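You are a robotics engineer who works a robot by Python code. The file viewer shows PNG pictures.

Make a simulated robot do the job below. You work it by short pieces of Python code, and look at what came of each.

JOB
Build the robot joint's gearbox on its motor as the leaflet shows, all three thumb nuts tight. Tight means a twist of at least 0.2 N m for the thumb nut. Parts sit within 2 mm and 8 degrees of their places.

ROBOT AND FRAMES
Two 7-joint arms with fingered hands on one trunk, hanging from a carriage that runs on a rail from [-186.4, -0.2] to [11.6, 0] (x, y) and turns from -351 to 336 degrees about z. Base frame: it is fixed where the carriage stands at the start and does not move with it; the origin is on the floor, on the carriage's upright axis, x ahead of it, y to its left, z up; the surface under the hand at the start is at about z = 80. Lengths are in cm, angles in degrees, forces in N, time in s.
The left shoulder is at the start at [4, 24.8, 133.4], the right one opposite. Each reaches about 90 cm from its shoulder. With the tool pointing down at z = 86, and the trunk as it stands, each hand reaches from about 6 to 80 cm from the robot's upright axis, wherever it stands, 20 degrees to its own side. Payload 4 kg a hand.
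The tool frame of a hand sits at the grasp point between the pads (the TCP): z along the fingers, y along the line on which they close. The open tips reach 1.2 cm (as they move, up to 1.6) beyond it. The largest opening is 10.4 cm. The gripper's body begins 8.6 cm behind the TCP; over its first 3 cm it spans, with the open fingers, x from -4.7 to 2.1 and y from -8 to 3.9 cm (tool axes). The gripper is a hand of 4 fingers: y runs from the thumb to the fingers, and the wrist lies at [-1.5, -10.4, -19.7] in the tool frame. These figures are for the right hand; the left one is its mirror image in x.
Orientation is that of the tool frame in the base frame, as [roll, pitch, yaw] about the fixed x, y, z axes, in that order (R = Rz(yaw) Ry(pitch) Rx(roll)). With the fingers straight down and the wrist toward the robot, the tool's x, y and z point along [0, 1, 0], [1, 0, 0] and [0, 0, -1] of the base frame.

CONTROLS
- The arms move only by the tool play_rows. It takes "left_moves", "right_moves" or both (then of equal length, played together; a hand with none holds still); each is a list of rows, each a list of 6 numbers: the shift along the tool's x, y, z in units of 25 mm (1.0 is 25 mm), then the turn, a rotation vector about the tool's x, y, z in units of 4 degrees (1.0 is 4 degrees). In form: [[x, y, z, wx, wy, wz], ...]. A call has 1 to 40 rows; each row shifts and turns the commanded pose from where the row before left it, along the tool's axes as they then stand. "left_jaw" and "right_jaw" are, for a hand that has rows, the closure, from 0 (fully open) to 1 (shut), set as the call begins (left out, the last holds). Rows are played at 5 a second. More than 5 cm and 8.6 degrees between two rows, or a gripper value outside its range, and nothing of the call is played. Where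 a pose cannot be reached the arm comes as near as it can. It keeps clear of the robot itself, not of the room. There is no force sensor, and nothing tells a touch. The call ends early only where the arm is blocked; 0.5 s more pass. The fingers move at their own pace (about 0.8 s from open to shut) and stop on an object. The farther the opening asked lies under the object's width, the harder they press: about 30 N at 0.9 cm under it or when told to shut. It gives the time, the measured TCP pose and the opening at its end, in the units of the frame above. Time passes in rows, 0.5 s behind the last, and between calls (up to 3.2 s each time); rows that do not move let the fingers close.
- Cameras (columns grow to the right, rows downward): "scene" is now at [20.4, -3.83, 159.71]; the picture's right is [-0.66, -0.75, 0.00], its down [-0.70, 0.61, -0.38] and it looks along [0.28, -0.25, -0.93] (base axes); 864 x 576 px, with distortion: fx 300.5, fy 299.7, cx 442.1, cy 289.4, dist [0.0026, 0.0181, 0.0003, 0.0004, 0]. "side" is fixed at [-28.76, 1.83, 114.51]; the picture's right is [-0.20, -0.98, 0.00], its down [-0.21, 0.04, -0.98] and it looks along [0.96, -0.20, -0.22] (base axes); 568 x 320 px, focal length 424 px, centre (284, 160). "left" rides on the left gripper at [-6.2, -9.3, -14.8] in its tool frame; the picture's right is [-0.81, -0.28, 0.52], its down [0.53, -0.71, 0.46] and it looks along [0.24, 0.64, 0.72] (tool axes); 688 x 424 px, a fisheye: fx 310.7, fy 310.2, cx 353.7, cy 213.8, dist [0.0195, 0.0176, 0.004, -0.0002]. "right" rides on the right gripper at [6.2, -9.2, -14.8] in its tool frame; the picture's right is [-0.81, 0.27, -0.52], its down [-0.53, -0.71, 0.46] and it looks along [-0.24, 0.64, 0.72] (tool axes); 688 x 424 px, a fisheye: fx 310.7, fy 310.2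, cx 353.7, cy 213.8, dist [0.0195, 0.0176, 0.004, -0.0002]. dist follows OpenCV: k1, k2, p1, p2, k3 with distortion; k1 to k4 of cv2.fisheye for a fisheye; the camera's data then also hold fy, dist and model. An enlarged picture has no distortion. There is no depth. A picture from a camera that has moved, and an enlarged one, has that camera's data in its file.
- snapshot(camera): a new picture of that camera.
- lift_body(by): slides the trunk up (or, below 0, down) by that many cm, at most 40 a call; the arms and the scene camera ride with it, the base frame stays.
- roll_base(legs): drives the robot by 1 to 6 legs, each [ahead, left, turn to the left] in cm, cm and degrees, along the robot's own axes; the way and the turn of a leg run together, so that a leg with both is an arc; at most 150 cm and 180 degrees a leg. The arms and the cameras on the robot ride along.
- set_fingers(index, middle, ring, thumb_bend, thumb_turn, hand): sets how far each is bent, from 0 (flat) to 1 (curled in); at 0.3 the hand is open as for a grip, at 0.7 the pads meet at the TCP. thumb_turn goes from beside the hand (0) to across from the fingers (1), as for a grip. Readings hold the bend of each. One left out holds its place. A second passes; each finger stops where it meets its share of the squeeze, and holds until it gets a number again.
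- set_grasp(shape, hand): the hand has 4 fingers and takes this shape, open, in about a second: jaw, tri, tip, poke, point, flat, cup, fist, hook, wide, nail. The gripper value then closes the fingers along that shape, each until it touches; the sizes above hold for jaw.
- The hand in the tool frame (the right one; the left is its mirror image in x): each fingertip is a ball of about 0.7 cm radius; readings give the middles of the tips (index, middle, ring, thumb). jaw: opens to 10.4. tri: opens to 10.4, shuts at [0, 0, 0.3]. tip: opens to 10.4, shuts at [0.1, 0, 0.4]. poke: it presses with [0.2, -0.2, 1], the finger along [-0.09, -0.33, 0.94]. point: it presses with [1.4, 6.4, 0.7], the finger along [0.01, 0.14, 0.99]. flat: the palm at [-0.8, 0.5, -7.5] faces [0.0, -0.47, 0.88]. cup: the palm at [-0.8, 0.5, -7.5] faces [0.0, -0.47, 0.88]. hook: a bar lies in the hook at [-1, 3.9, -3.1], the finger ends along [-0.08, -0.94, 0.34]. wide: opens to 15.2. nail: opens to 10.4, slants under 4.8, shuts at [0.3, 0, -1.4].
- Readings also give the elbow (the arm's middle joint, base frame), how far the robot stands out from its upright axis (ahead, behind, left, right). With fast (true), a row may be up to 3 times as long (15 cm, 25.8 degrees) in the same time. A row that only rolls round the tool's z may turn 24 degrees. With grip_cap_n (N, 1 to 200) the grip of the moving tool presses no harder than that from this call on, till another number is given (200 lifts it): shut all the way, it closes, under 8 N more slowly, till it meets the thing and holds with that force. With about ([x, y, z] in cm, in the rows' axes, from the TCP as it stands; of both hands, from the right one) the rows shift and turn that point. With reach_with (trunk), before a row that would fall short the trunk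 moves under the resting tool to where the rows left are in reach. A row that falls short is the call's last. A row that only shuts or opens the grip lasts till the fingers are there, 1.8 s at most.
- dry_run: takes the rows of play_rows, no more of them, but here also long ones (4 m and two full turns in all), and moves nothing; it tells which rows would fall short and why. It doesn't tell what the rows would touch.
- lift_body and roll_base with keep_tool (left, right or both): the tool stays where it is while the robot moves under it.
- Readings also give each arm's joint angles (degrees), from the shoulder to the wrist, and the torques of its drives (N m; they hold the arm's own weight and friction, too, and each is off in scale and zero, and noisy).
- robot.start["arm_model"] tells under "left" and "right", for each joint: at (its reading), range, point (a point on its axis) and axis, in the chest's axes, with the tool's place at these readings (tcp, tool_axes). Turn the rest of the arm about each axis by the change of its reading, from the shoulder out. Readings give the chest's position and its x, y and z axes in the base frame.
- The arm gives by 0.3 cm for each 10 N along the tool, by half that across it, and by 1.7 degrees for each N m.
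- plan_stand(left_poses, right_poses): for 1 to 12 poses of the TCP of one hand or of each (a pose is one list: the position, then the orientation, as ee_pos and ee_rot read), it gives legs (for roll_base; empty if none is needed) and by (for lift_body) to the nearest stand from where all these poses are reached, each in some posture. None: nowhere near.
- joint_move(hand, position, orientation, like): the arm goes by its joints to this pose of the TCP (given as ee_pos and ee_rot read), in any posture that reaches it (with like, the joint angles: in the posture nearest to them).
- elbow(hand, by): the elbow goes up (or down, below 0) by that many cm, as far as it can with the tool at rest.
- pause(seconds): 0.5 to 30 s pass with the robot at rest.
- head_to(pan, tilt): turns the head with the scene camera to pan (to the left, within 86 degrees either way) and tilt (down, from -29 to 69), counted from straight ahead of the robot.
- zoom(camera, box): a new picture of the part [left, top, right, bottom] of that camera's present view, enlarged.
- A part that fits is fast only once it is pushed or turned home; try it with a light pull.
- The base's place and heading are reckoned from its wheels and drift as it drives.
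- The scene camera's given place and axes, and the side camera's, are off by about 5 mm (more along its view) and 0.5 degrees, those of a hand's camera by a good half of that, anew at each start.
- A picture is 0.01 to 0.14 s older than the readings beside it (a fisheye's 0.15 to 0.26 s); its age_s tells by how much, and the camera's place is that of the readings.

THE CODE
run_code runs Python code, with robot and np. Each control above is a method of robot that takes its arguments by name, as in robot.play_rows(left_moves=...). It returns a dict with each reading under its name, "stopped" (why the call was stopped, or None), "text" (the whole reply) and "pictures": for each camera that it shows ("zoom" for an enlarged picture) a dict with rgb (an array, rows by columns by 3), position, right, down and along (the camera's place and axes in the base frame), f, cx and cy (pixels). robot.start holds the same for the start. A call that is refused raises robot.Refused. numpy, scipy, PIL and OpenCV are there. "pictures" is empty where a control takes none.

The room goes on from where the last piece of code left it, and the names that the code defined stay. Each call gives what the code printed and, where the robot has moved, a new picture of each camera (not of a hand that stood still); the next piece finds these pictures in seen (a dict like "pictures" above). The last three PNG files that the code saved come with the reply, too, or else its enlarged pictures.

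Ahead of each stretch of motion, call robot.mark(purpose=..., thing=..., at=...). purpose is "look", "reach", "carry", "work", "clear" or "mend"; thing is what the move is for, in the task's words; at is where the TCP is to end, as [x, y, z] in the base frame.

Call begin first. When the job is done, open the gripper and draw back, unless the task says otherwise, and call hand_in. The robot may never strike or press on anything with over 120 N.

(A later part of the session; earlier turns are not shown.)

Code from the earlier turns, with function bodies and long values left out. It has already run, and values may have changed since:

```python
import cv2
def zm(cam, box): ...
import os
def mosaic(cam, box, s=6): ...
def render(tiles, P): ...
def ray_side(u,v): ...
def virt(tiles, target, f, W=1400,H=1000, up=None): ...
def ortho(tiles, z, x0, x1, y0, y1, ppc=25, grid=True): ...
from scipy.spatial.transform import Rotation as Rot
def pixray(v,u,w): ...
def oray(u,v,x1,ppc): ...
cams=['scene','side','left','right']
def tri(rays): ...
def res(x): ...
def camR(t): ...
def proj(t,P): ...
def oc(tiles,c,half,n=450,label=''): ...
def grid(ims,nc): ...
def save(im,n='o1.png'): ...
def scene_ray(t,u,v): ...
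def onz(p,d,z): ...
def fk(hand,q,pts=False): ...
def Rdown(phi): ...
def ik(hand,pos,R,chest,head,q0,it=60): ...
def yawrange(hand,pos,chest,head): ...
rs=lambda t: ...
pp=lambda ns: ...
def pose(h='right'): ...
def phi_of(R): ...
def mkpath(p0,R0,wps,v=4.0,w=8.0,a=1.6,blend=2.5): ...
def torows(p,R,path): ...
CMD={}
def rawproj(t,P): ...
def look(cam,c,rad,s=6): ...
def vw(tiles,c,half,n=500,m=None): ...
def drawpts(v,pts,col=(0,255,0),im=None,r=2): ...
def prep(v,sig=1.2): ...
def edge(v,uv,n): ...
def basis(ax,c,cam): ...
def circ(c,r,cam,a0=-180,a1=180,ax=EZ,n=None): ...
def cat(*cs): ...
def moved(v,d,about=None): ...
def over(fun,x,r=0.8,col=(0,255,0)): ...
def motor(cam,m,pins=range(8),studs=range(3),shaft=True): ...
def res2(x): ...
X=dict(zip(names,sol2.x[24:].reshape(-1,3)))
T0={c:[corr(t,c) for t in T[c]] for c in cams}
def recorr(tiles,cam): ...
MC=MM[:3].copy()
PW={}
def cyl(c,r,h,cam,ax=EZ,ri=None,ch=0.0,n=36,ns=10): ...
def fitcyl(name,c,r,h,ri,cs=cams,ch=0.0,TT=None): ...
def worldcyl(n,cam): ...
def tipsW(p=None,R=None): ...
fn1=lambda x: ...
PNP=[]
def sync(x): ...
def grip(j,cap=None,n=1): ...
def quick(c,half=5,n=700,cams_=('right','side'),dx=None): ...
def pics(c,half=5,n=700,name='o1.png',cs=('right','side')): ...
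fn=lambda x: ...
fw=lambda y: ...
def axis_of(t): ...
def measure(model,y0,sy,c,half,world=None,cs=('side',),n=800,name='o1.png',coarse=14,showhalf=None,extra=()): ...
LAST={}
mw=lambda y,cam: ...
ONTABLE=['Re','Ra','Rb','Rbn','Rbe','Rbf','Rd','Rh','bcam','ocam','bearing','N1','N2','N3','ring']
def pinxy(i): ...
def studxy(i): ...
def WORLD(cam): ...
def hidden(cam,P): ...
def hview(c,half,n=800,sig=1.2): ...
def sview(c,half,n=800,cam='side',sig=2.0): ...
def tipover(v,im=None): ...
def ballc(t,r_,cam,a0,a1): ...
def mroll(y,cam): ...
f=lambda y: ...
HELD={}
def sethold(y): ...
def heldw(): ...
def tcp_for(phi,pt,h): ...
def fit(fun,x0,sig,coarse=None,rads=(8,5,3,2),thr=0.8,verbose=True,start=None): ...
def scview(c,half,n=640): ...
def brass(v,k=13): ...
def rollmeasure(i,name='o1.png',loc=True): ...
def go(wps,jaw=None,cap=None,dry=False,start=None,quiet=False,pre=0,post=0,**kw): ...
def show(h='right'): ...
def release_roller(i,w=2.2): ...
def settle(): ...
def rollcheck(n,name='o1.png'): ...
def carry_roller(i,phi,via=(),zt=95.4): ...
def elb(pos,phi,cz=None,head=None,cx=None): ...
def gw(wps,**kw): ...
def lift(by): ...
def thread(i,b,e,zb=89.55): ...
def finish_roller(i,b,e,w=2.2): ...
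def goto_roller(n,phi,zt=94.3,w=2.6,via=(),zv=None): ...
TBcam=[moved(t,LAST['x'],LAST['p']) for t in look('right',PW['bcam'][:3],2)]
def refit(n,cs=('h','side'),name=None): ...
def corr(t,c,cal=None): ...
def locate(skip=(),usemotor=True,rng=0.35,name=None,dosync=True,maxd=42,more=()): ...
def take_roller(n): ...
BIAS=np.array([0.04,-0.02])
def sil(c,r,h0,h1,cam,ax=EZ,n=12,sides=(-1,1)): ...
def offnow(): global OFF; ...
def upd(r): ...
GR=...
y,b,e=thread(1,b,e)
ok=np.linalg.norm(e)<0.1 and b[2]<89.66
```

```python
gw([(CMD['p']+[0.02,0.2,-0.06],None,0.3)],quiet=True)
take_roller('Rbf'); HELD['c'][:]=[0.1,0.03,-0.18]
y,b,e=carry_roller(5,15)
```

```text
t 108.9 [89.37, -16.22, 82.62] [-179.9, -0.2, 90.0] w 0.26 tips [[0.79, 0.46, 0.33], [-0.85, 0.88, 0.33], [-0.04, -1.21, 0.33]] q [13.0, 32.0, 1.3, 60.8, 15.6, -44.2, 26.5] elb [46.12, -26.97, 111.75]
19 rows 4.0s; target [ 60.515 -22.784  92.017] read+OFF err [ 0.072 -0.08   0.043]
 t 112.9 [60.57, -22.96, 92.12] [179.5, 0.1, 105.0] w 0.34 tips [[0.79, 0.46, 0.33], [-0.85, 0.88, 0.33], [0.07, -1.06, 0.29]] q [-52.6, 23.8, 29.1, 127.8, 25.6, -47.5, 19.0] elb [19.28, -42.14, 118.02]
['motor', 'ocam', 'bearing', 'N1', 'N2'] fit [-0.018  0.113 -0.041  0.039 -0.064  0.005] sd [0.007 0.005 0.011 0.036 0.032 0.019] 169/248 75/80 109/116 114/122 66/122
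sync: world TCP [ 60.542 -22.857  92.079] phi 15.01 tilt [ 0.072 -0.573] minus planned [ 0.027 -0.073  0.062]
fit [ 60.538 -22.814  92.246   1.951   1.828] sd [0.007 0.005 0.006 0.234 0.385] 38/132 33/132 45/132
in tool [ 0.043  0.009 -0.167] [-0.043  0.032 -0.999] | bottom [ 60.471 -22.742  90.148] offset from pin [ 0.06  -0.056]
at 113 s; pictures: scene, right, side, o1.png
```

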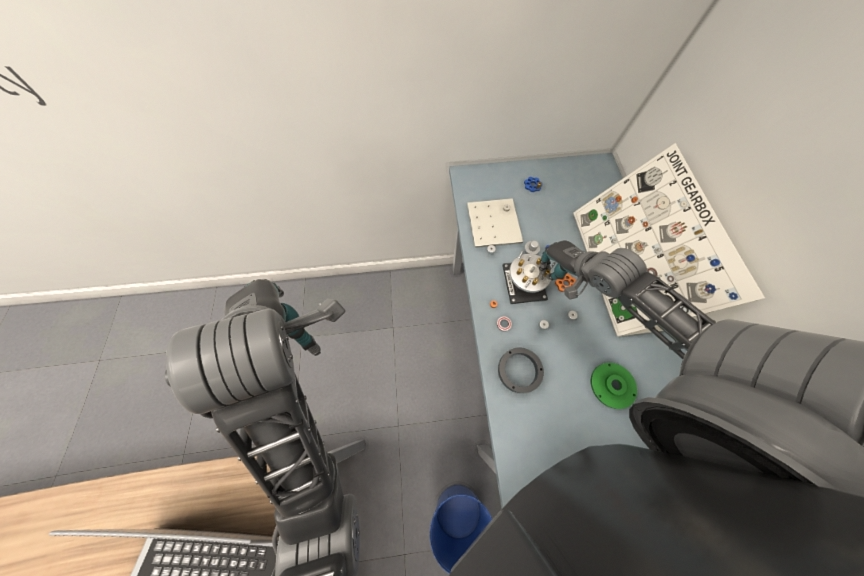

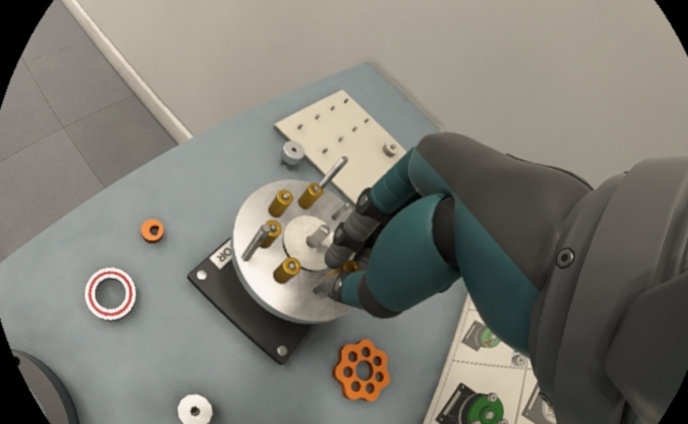

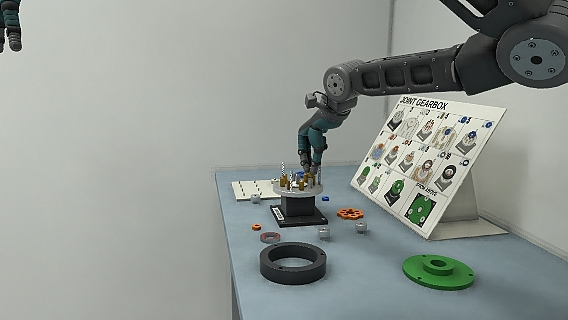

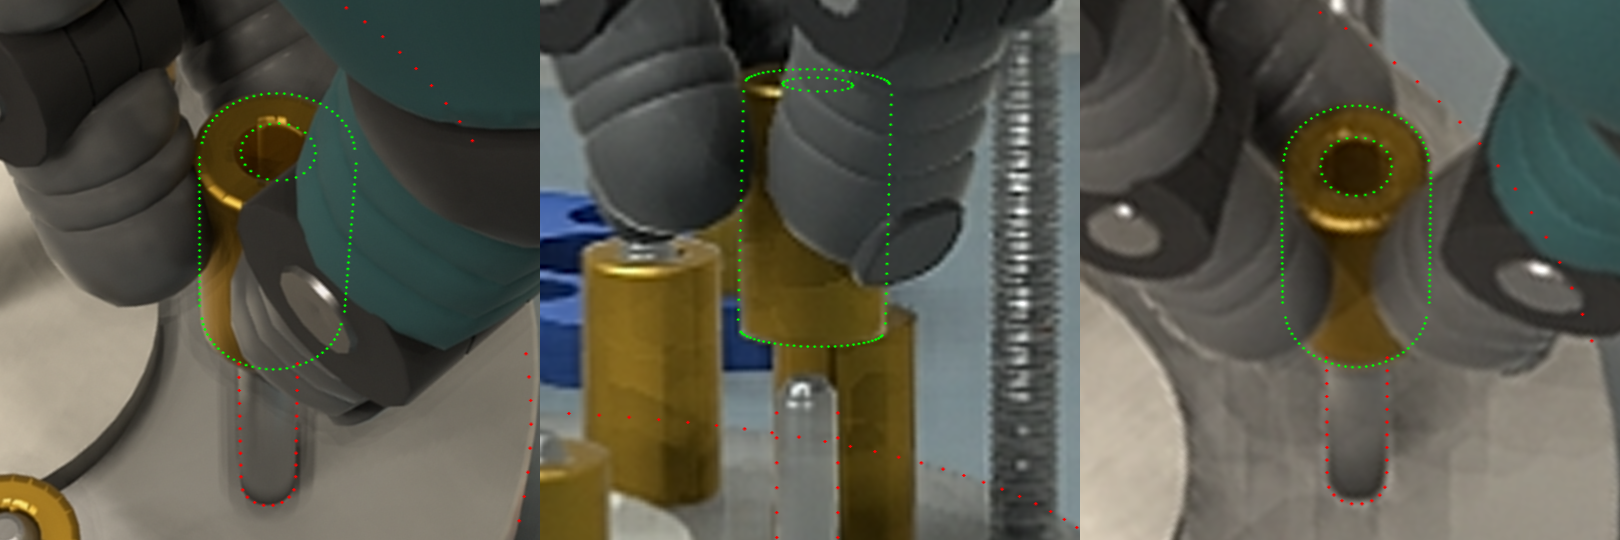

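```python
y,b,e=thread(5,b,e-BIAS)
ok=np.linalg.norm(e-BIAS)<0.1 and b[2]<89.66
print('threaded',ok)
if ok:
    finish_roller(5,b,e-BIAS)
    os.rename('o1.png','o2.png')
    P=PW['Rd'][:3]; tg=P-Rdown(0)@GR; p=CMD['p'].copy()
    robot.mark(purpose='reach',thing='roller',at=list(map(float,tg)))
    gw([([p[0],p[1],94.8],None,2.0,1.0),([90,-30,100],0)],jaw=1-2.6/10.4)
    lift(-11)
    gw([(tg+[0,0,4.2],0,None,1.5),(tg+[0,0,2.2],0,1.5)],post=2); settle(); locate(); rollcheck('Rd')
    TBd=[moved(t,LAST['x'],LAST['p']) for t in look('right',[98.5,-30.8,80.8],4.5)]
```

```text
['motor', 'ocam', 'bearing', 'N1', 'N2'] fit [ 0.013  0.073 -0.009  0.047 -0.067  0.003] sd [0.007 0.005 0.011 0.036 0.031 0.019] 168/248 78/80 108/116 115/122 67/122
sync: world TCP [ 60.493 -22.797  91.391] phi 15.00 tilt [ 0.08  -0.576] minus planned [-0.028  0.025 -0.09 ]
fit [ 60.483 -22.747  91.552  -0.545   0.712] sd [0.007 0.005 0.006 0.244 0.348] 40/132 37/132 44/132
in tool [ 0.051  0.005 -0.161] [ 0.005  0.025 -1.   ] | bottom [ 60.457 -22.767  89.452] offset from pin [ 0.046 -0.08 ]
threaded True
12 rows 2.8s; target [ 90. -30. 100.] read+OFF err [-0.17  0.04 -0.19]
 t 120.0 [89.86, -30.05, 99.87] [-179.6, 0.1, 90.1] w 2.66 tips [[0.91, 1.99, 0.42], [-0.93, 1.97, 0.4], [-0.04, -2.19, 0.27]] q [-5.1, 54.7, 16.9, 79.9, 41.9, -58.0, 19.9] elb [45.59, -39.66, 119.7]
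 t 121.9 [90.06, -30.04, 89.0] [-179.7, 0.2, 90.1] w 2.66 tips [[0.91, 1.99, 0.42], [-0.93, 1.97, 0.4], [-0.04, -2.19, 0.27]] q [-5.3, 54.9, 16.8, 79.9, 42.0, -57.7, 20.1] elb [45.43, -39.77, 108.67]
 chest [11.23, -0.11, 126.96] read+OFF err [ 0.03   0.05  -0.059]
8 rows 2.0s; target [ 96.864 -32.093  84.978] read+OFF err [-0.054  0.003 -0.157]
 t 123.9 [96.84, -32.18, 84.88] [-179.7, 0.2, 90.1] w 2.66 tips [[0.91, 1.99, 0.42], [-0.93, 1.97, 0.4], [-0.04, -2.19, 0.27]] q [20.7, 51.8, 2.5, 50.0, 43.7, -49.0, 3.9] elb [51.91, -33.15, 109.37]
['Rd'] fit [-0.133  0.089 -0.231 -0.009 -0.026  0.   ] sd [0.04  0.025 0.068 0.142 0.146 0.15 ] 77/132
sync: world TCP [ 96.717 -32.081  84.669] phi 0.10 tilt [-0.21   0.274] minus planned [-0.147  0.013 -0.309]
roller top in tool [0.103 0.236 1.789]
at 124 s; pictures: scene, right, left, side, o2.png, o1.png
```

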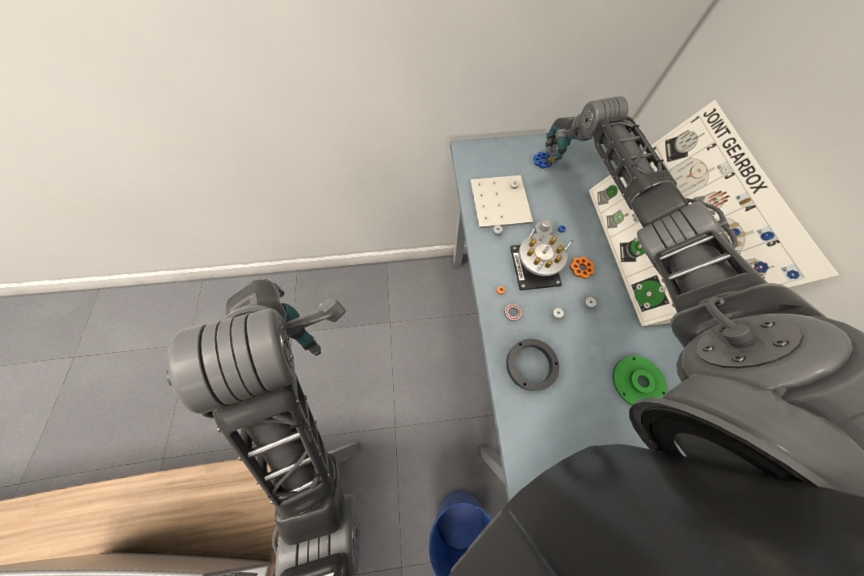

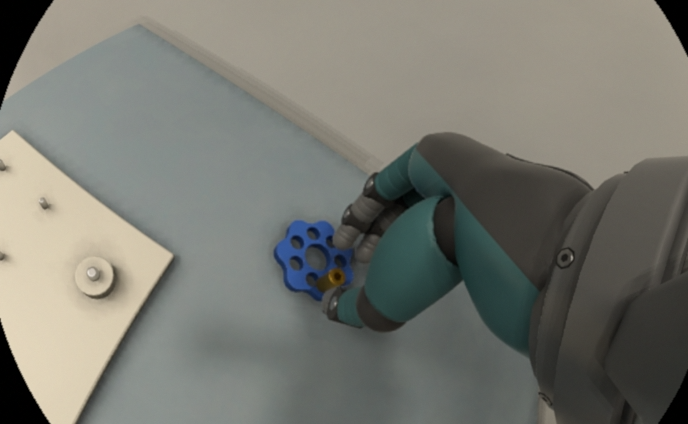

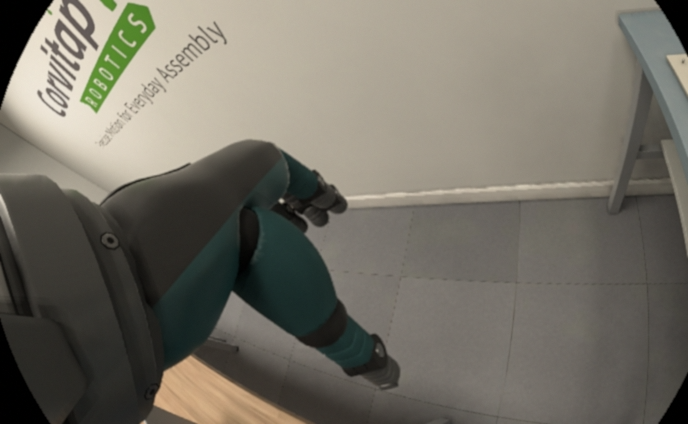

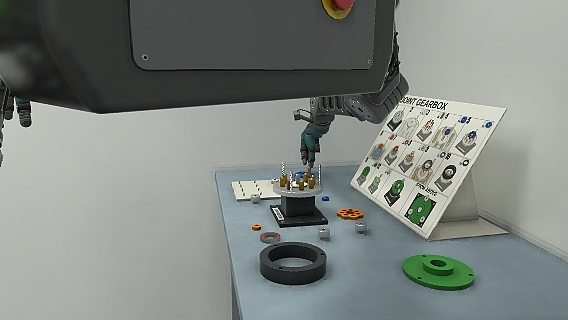

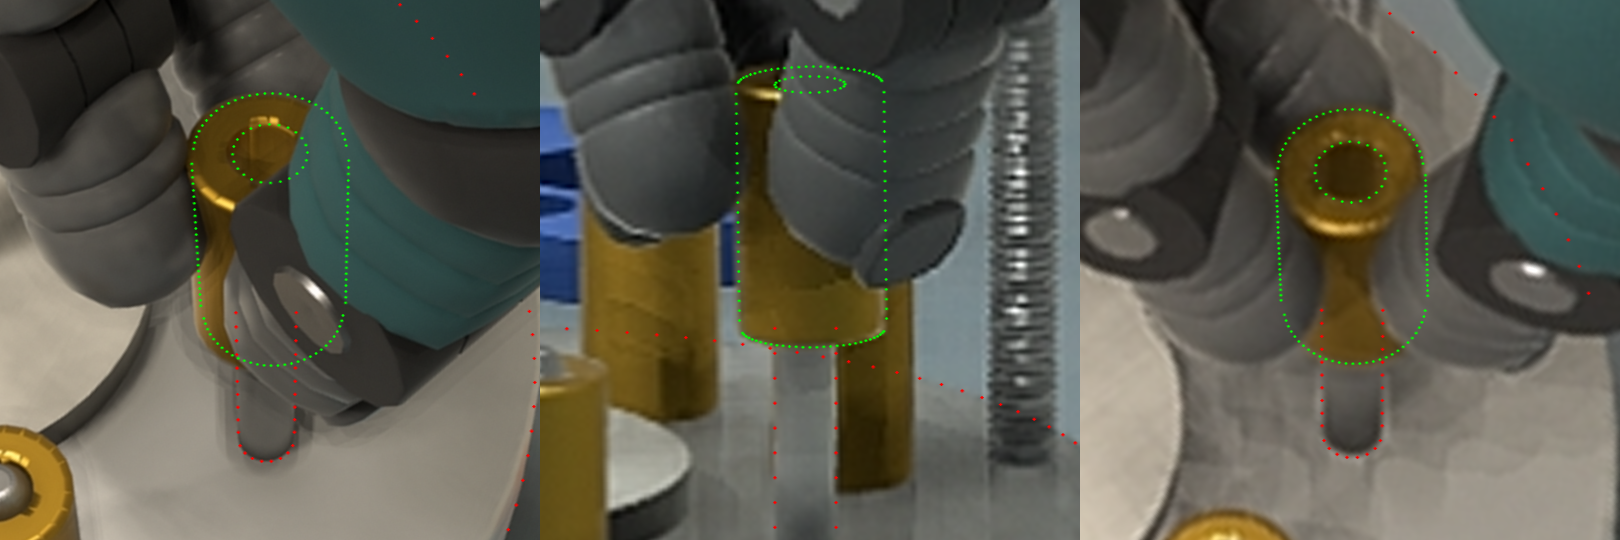

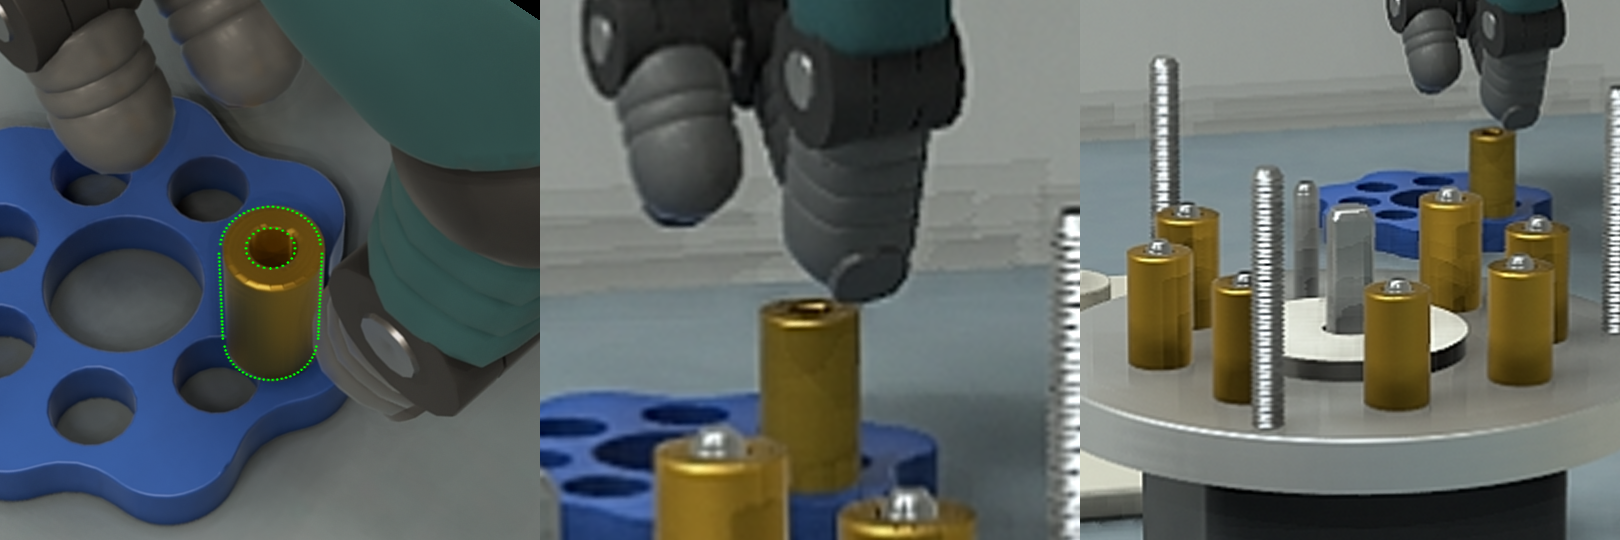

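```python
DP=dict(rr=0.67,Rh=1.85,rh=0.54,rb=1.05)
def mdisc(y,cam,blue,dp=None,h=0.8,bottom=True,holes=True,n=112):
    """y: top centre xyz, tilt2, lobe azimuth"""
    dp=dp or DP; ax=axis_of(y[3:5]); Rm=Rot.from_rotvec(np.radians([y[3],y[4],0])).as_matrix()@Rot.from_euler('z',y[5],degrees=True).as_matrix(); c=np.array(y[:3],float)
    t=np.linspace(0,2*np.pi,n,endpoint=False)
    def outline(t):
        p=np.stack([3.6*np.cos(t)+0.25*np.cos(8*t),3.6*np.sin(t)+0.25*np.sin(8*t),0*t],1); d=np.stack([-3.6*np.sin(t)-2*np.sin(8*t),3.6*np.cos(t)+2*np.cos(8*t),0*t],1); d/=np.linalg.norm(d,axis=1)[:,None]
        return p-dp['rr']*np.stack([d[:,1],-d[:,0],0*t],1),d
    p,d=outline(t); cs=[(c+p@Rm.T,d@Rm.T)]
    if bottom:
        a=np.arctan2(*(Rm.T@(cam-c))[[1,0]]); p,d=outline(a+np.radians(np.linspace(-60,60,40))); cs.append((c+p@Rm.T-h*ax,d@Rm.T))
    cs.append(circ(c,dp['rb'],cam,ax=ax,n=36))
    if holes:
        for k in range(7):
            a=2*np.pi*(k+(0.5 if blue else 0))/7; cs.append(circ(c+Rm@[dp['Rh']*np.cos(a),dp['Rh']*np.sin(a),0],dp['rh'],cam,ax=ax,n=16))
    return cat(*cs)
Vs=[prep(vw(T0[k],X['od'],4,600)) for k in cams]
f=lambda y:[(v,mdisc([y[0],y[1],y[2],0,0,y[3]],v['position'],False,dict(rr=y[4],Rh=y[5],rh=y[6],rb=y[7]))) for v in Vs]
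yo=fit(f,list(X['od'])+[182,.67,1.85,.54,1.05],[.2,.2,.1,3,.1,.1,.1,.1],coarse=6,rads=(5,4,3,2,2)); DP=dict(rr=yo[4],Rh=yo[5],rh=yo[6],rb=yo[7]); OD=np.array([*yo[:3],0,0,yo[3]])
Vs=[prep(vw(T0[k],[98.6,-30.8,80.78],4,500)) for k in ('scene','side','left','right')]+[prep(vw([moved(t,[0,0,0]) for t in T0['scene']],[98.6,-30.8,80.78],4,500))]
f=lambda y:[(v,mdisc([y[0],y[1],y[2],0,0,y[3]],v['position'],True)) for v in Vs[:4]]
yb=fit(f,[98.7,-30.85,80.78,4],[.3,.3,.03,4],coarse=15,rads=(6,5,4,3,2,2)); BD=np.array([*yb[:3],0,0,yb[3]])
CMD['p']=tg+[0,0,2.2]; PNP.pop()
x=locate(more=[(BD[:3],4,lambda cam:mdisc(BD,cam,True))],name='o2.png'); print(CMD['R'].T@(P-CMD['p']))
```

```text
fit [ 61.058 -32.449  80.769 181.455   0.682   1.849   0.534   1.039] sd [0.003 0.002 0.003 0.06  0.002 0.003] 261/300 240/300 245/300 270/300
fit [ 98.715 -30.818  80.781   8.92 ] sd [0.007 0.003 0.005 0.11 ] 228/300 169/300 164/300 137/300
['Rd', 'more'] fit [-0.214  0.158 -0.088  0.162 -0.084  0.075] sd [0.013 0.011 0.024 0.116 0.112 0.096] 55/132 252/300
sync: world TCP [ 96.636 -32.012  84.812] phi 0.17 tilt [-0.039  0.216] minus planned [-0.228  0.081 -0.166]
[0.029 0.316 1.932]
at 124 s; pictures: o2.png
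```

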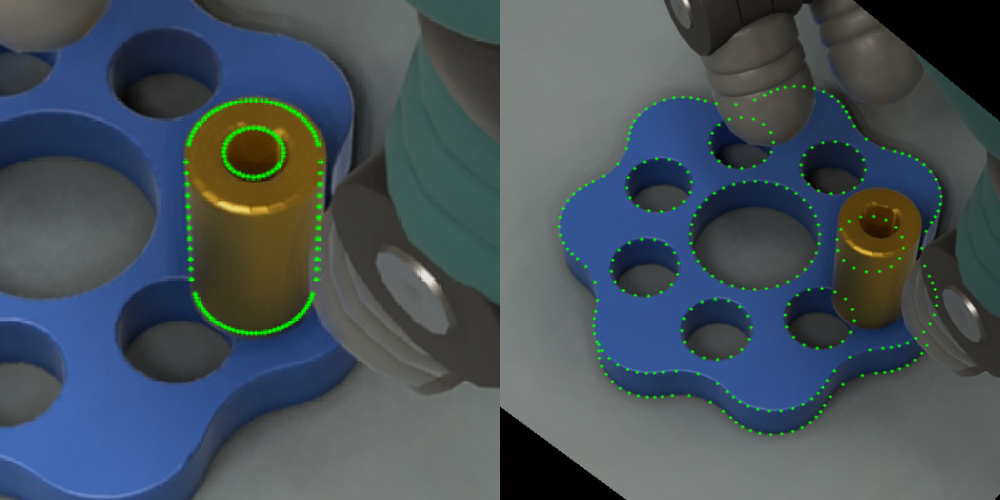

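```python
tg=P-Rdown(0)@GR
gw([(tg+[0,0,1.3],0,1.0,0.3),(tg,0,1.0)],post=2); settle()
x=locate(more=[(BD[:3],4,lambda cam:mdisc(BD,cam,True))]); c=CMD['R'].T@(P-CMD['p']); print(c)
if np.linalg.norm((c-GR)[:2])<0.17 and -0.35<c[2]<0.05:
    take_roller('Rd'); HELD['c'][:2]=[0.08,0.02]
    y,b,e=carry_roller(0,0,zt=94.2)
else: rollcheck('Rd')
```

```text
5 rows 1.0s; target [ 96.864 -32.093  82.778] read+OFF err [ 0.216 -0.127  0.003]
 t 125.4 [97.11, -32.31, 82.84] [-179.7, 0.2, 90.2] w 2.66 tips [[0.91, 1.99, 0.42], [-0.93, 1.97, 0.4], [-0.04, -2.19, 0.27]] q [23.5, 50.0, 1.3, 44.6, 43.7, -46.0, 0.9] elb [52.2, -32.15, 109.44]
['Rd', 'more'] fit [-0.198  0.18  -0.054  0.111 -0.051  0.08 ] sd [0.013 0.009 0.023 0.123 0.115 0.098] 52/132 203/300
sync: world TCP [ 96.902 -32.13   82.776] phi 0.28 tilt [-0.09   0.248] minus planned [ 0.038 -0.037 -0.002]
[ 0.146  0.043 -0.103]
 t 127.7 [97.09, -32.32, 82.82] [-179.6, 0.0, 90.2] w 0.35 tips [[0.9, 0.46, 0.4], [-0.84, 0.72, 0.35], [-0.04, -1.17, 0.16]] q [23.5, 50.1, 1.3, 44.7, 43.7, -46.1, 1.0] elb [52.02, -32.15, 109.24]
18 rows 3.9s; target [ 66.637 -20.231  92.065] read+OFF err [ 0.173  0.091 -0.084]
 t 131.6 [66.84, -20.23, 92.04] [179.9, 0.1, 89.8] w 0.13 tips [[0.98, 0.37, 0.49], [-0.84, 0.72, 0.35], [0.09, -1.13, 0.34]] q [-38.6, 34.4, 32.0, 134.8, 22.8, -75.6, 40.3] elb [28.44, -42.33, 105.26]
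['motor', 'ocam', 'N1'] fit [-0.064  0.021 -0.101  0.004 -0.033 -0.021] sd [0.006 0.007 0.012 0.048 0.044 0.028] 169/220 61/80 112/122
sync: world TCP [ 66.776 -20.209  91.939] phi -0.12 tilt [-0.096 -0.132] minus planned [ 0.14   0.022 -0.125]
fit [ 66.697 -20.098  92.073   1.373   2.752] sd [0.01  0.008 0.008 0.282 0.421] 47/132 16/132 28/132
in tool [ 0.111 -0.08  -0.134] [-0.026  0.05  -0.998] | bottom [ 66.596 -20.048  89.976] offset from pin [0.044 0.082]
at 132 s; pictures: scene, right, side, o1.png
```

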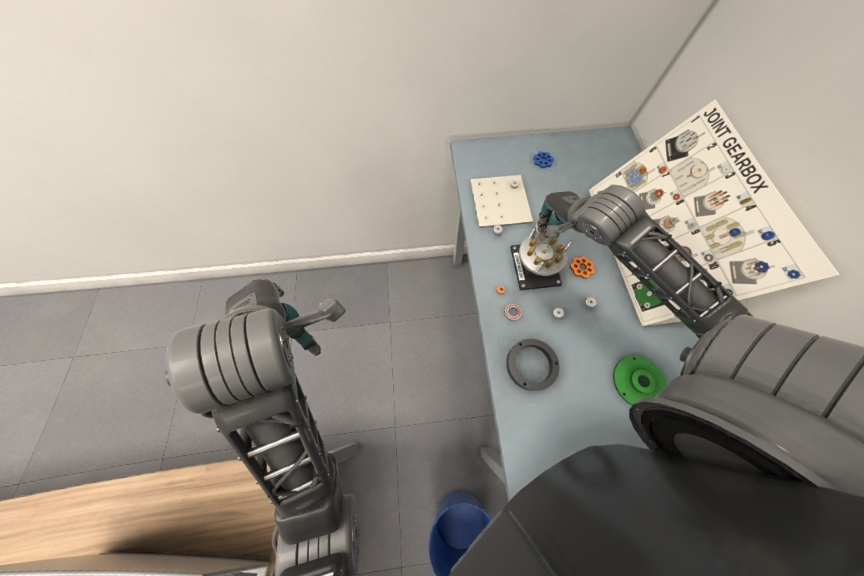

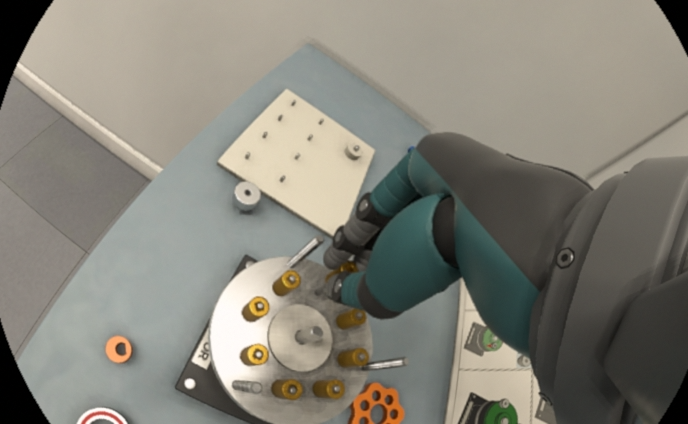

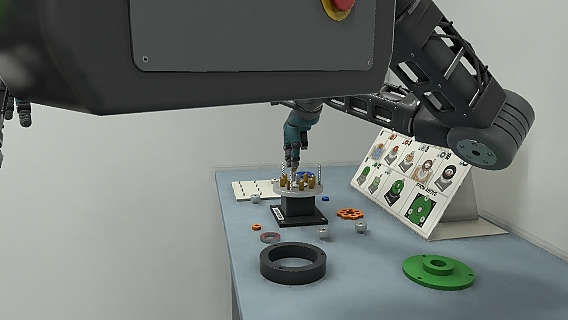

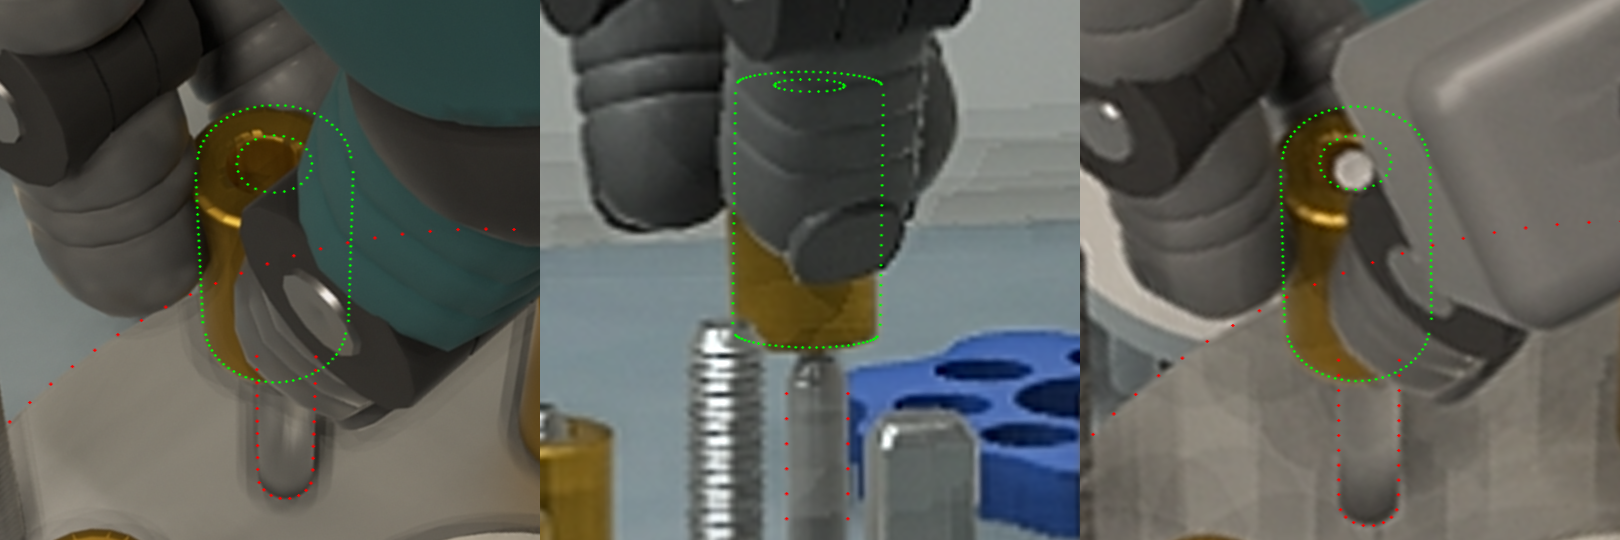

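```python
CP=dict(r=0.99,rh=0.49,fl=0.31,e=0.25)
def mcam(y,cam,blue,cp=None,h=0.78):
    """y: top centre xyz, tilt2, azimuth of the flat's outward normal (from hole centre to flat)"""
    cp=cp or CP; ax=axis_of(y[3:5]); Rm=Rot.from_rotvec(np.radians([y[3],y[4],0])).as_matrix()@Rot.from_euler('z',y[5],degrees=True).as_matrix(); c=np.array(y[:3],float)
    hc=np.array([-cp['e'] if blue else cp['e'],0,0]); a0=np.arccos(np.clip(cp['fl']/cp['rh'],-1,1)); t=np.linspace(a0+0.1,2*np.pi-a0-0.1,30)
    arc=hc+cp['rh']*np.stack([np.cos(t),np.sin(t),0*t],1); ta=np.stack([-np.sin(t),np.cos(t),0*t],1); s=np.linspace(-0.85,0.85,24)*cp['rh']*np.sin(a0)
    fl=hc+np.stack([cp['fl']+0*s,s,0*s],1); tf=np.tile([0,1.,0],(len(s),1))
    return cat((c+arc@Rm.T,ta@Rm.T),(c+fl@Rm.T,tf@Rm.T),circ(c-0.01*ax,cp['r']-0.01,cam,ax=ax,n=60),circ(c-h*ax,cp['r']-0.01,cam,-75,75,ax,n=24))
def camhole(y,blue):
    Rm=Rot.from_rotvec(np.radians([y[3],y[4],0])).as_matrix()@Rot.from_euler('z',y[5],degrees=True).as_matrix()
    return np.array(y[:3])+Rm@[-0.25 if blue else 0.25,0,-0.78]
Vs=[prep(vw(tl,PW['bcam'][:3],1.6,n_)) for tl,n_ in((TBcam,450),(T0['right'],250),(T0['left'],250),(T0['scene'],200))]
f=lambda y:[(v,mcam([y[0],y[1],y[2],0,0,y[3]],v['position'],True,dict(r=y[4],rh=y[5],fl=y[6],e=y[7]))) for v in Vs]
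yc=fit(f,list(PW['bcam'][:3])+[78,.99,.49,.31,.25],[.1,.1,.03,6,.05,.05,.05,.05],coarse=6,rads=(6,4,3,2,2)); BC=np.array([*yc[:3],0,0,yc[3]]); CP=dict(r=yc[4],rh=yc[5],fl=yc[6],e=yc[7])
Vs=[prep(vw(tl,PW['ocam'][:3],1.6,250)) for tl in(T0['right'],T0['left'],T0['scene'])]
f=lambda y:[(v,mcam([y[0],y[1],y[2],0,0,y[3]],v['position'],False)) for v in Vs]
yc=fit(f,list(PW['ocam'][:3])+[-52.5],[.1,.1,.03,6],coarse=6,rads=(6,4,3,2,2)); OC=np.array([*yc[:3],0,0,yc[3]])
y,b,e=thread(0,b,np.array([0.0,0.11]))
ok=np.linalg.norm(e-BIAS)<0.1 and b[2]<89.66
print('threaded',ok)
if ok:
    finish_roller(0,b,e-BIAS); os.rename('o1.png','o2.png')
    GC=np.array([0.1,0.08,0.0])
    ph=-5; tg=np.r_[BC[:2],81.55]-Rdown(ph)@GC; p=CMD['p'].copy()
    robot.mark(purpose='reach',thing='blue cam',at=list(map(float,tg-[0,0,0.35])))
    gw([([p[0],p[1],93.7],None,2.0,1.0),([tg[0],tg[1],92.5],ph,None,4.0),(tg+[0,0,3],ph,None,0.5),(tg,ph,1.3)],post=2,jaw=1-3.2/10.4)
    settle(); locate(); print(CMD['R'].T@(BC[:3]-CMD['p']))
    vh=hview(BC[:3],3.2,540); save(np.hstack([drawpts(vh,mcam(BC,vh['position'],True)[0],r=0.7),sview(BC[:3]+[0,0,1],3.2,540)['rgb'],sview(MC+[0,0,1.5],5,540)['rgb']]))
```

```text
fit [ 73.505 -30.177  80.749  73.501   0.988   0.474   0.298   0.259] sd [0.007 0.003 0.009 0.765 0.002 0.004] 90/138 131/138 112/138 125/138
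fit [ 56.877  -9.614  80.765 -54.28 ] sd [0.007 0.003 0.013 0.924] 133/138 124/138 111/138
['motor', 'ocam', 'N1'] fit [-0.047  0.064 -0.06  -0.032 -0.06  -0.01 ] sd [0.006 0.007 0.011 0.048 0.043 0.028] 152/220 56/80 113/122
sync: world TCP [ 66.763 -20.306  91.48 ] phi -0.11 tilt [-0.132 -0.159] minus planned [-0.014  0.013 -0.034]
fit [ 66.659 -20.184  91.638   1.141   2.654] sd [0.01  0.009 0.009 0.306 0.402] 44/132 12/132 36/132
in tool [ 0.122 -0.104 -0.159] [-0.022  0.049 -0.999] | bottom [ 66.562 -20.142  89.541] offset from pin [ 0.01  -0.012]
threaded True
13 rows 2.7s; target [ 73.417 -30.269  81.55 ] read+OFF err [ 0.037  0.1   -0.07 ]
 t 138.5 [73.5, -30.26, 81.54] [-179.9, -0.1, 84.8] w 3.02 tips [[0.83, 2.36, 0.39], [-0.81, 2.42, 0.34], [-0.02, -2.36, 0.22]] q [-34.5, 32.9, 32.6, 108.5, 25.2, -56.8, 30.8] elb [29.21, -40.83, 103.74]
['motor', 'bcam', 'N1'] fit [-0.153  0.04   0.053  0.013 -0.072  0.08 ] sd [0.007 0.006 0.011 0.039 0.064 0.023] 44/192 70/80 101/122
sync: world TCP [ 73.347 -30.21   81.613] phi -5.22 tilt [0.121 0.018] minus planned [-0.069  0.06   0.063]
[0.045 0.154 0.864]
at 139 s; pictures: scene, right, side, o2.png, o1.png
```

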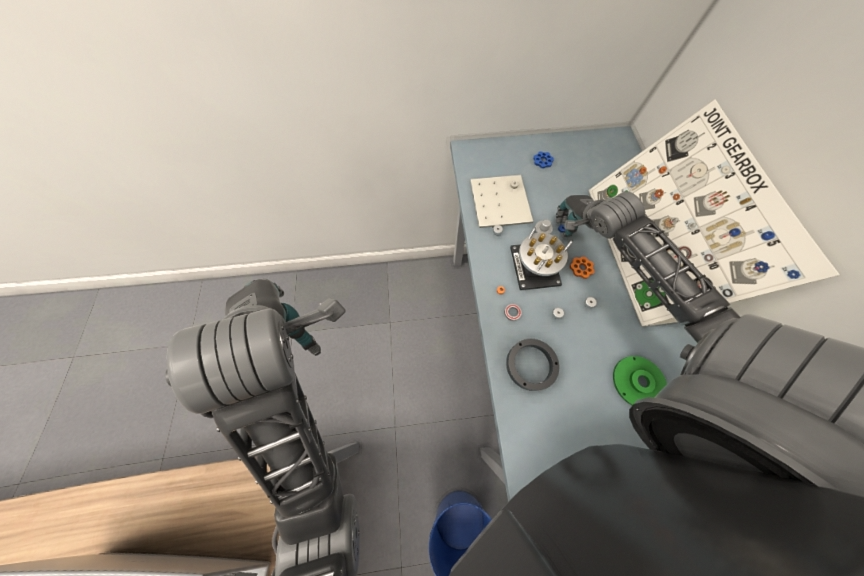

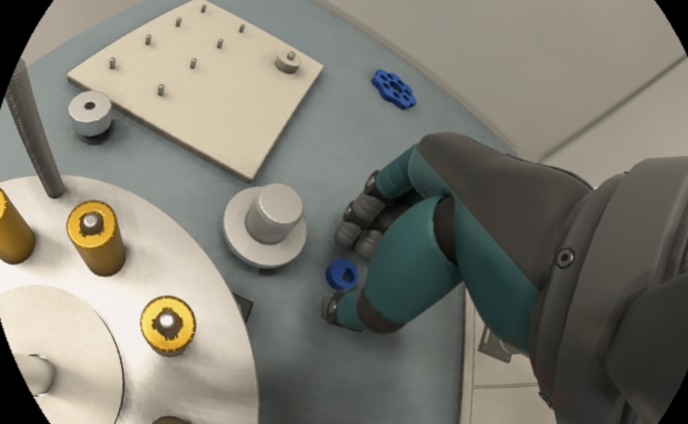

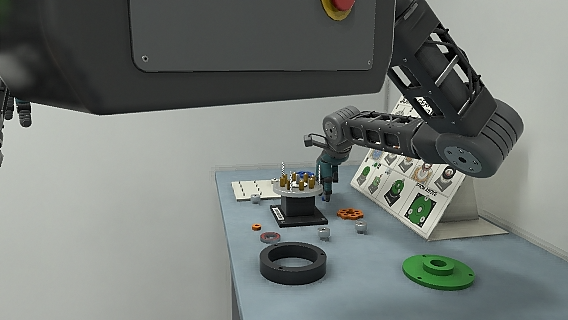

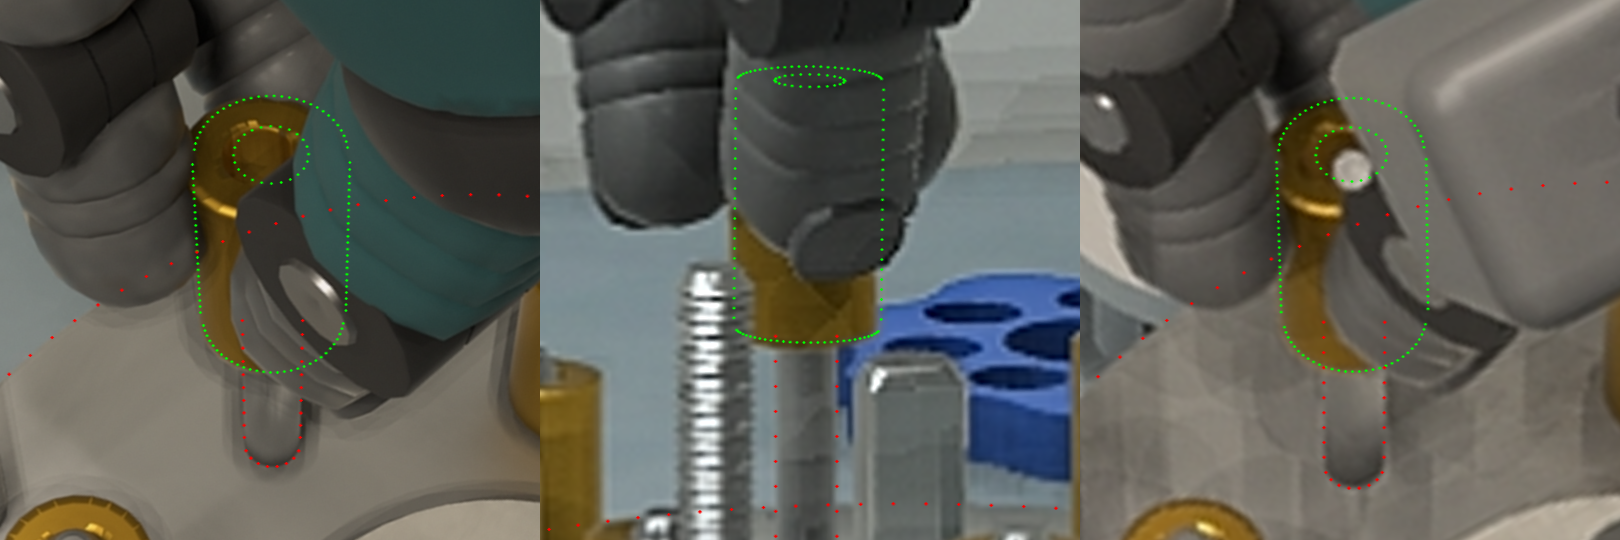

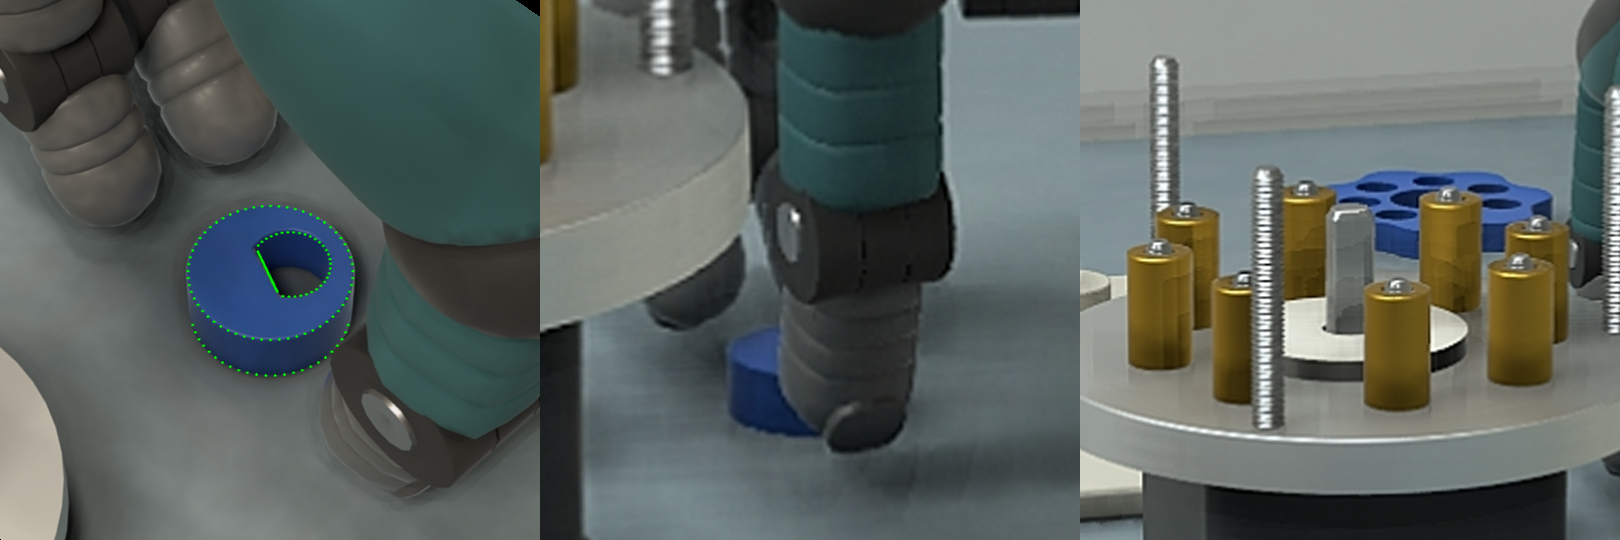

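```python
p=CMD['p'].copy()
gw([(p+[0.05,-0.04,-0.42],None,0.4)],quiet=True)
upd(robot.play_rows(right_moves=[[0]*6],right_jaw=1.0,grip_cap_n=5)); show(); ONTABLE.remove('bcam')
locate()
def colmask(v,kind,k=15):
    r,g,b=[v['rgb'][...,j].astype(float) for j in range(3)]
    m={'blue':(b-r)/(b+r+10)>0.25,'orange':((r-b)/(r+b+10)>0.35)&(g<0.68*r),'green':(g-r)/(g+r+10)>0.2}[kind]
    m=cv2.morphologyEx(m.astype(np.uint8),cv2.MORPH_OPEN,np.ones((3,3))); v['ok']=v['ok']&(cv2.dilate(m,np.ones((k,k)))>0); return v
vh=colmask(hview(BC[:3],2.2,540),'blue'); vs=colmask(sview(BC[:3],2.2,540),'blue')
f=lambda y:[(v,mcam(y,v['position'],True)) for v in(vh,)]
y=fit(f,BC,[.2,.2,.02,2,2,4],coarse=24,rads=(6,5,4,3,2))
def sethold6(y):
    HELD['c']=CMD['R'].T@(np.array(y[:3])-CMD['p']); HELD['ax']=CMD['R'].T@axis_of(y[3:5]); HELD['az']=y[5]-phi_of(CMD['R']); print('in tool',HELD['c'],HELD['ax'],'az %.1f'%HELD['az'])
def heldw6(): return np.r_[heldw(),HELD['az']+phi_of(CMD['R'])]
sethold6(y)
save(np.hstack(over(f,y)+[vs['rgb']]))
```

```text
t 140.6 [73.5, -30.38, 81.28] [-180.0, -0.2, 84.7] w 1.35 tips [[0.93, 1.19, 0.4], [-0.85, 1.36, 0.39], [0.0, -1.55, 0.34]] q [-34.3, 32.7, 32.2, 107.9, 25.0, -56.2, 30.7] elb [29.2, -40.65, 103.61]
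['motor', 'N1'] fit [-0.14   0.134 -0.069 -0.081  0.043  0.066] sd [0.023 0.018 0.04  0.091 0.08  0.043] 46/192 100/122
sync: world TCP [ 73.36  -30.246  81.211] phi -5.23 tilt [0.118 0.025] minus planned [-0.037  0.003  0.018]
fit [ 73.471 -30.173  80.754  -0.415  -0.531  76.097] sd [0.012 0.009 0.019 0.506 0.617 0.962] 96/138
in tool [0.082 0.104 0.457] [ 0.008 -0.011 -1.   ] az 81.3
at 141 s; pictures: scene, right, side, o1.png
```

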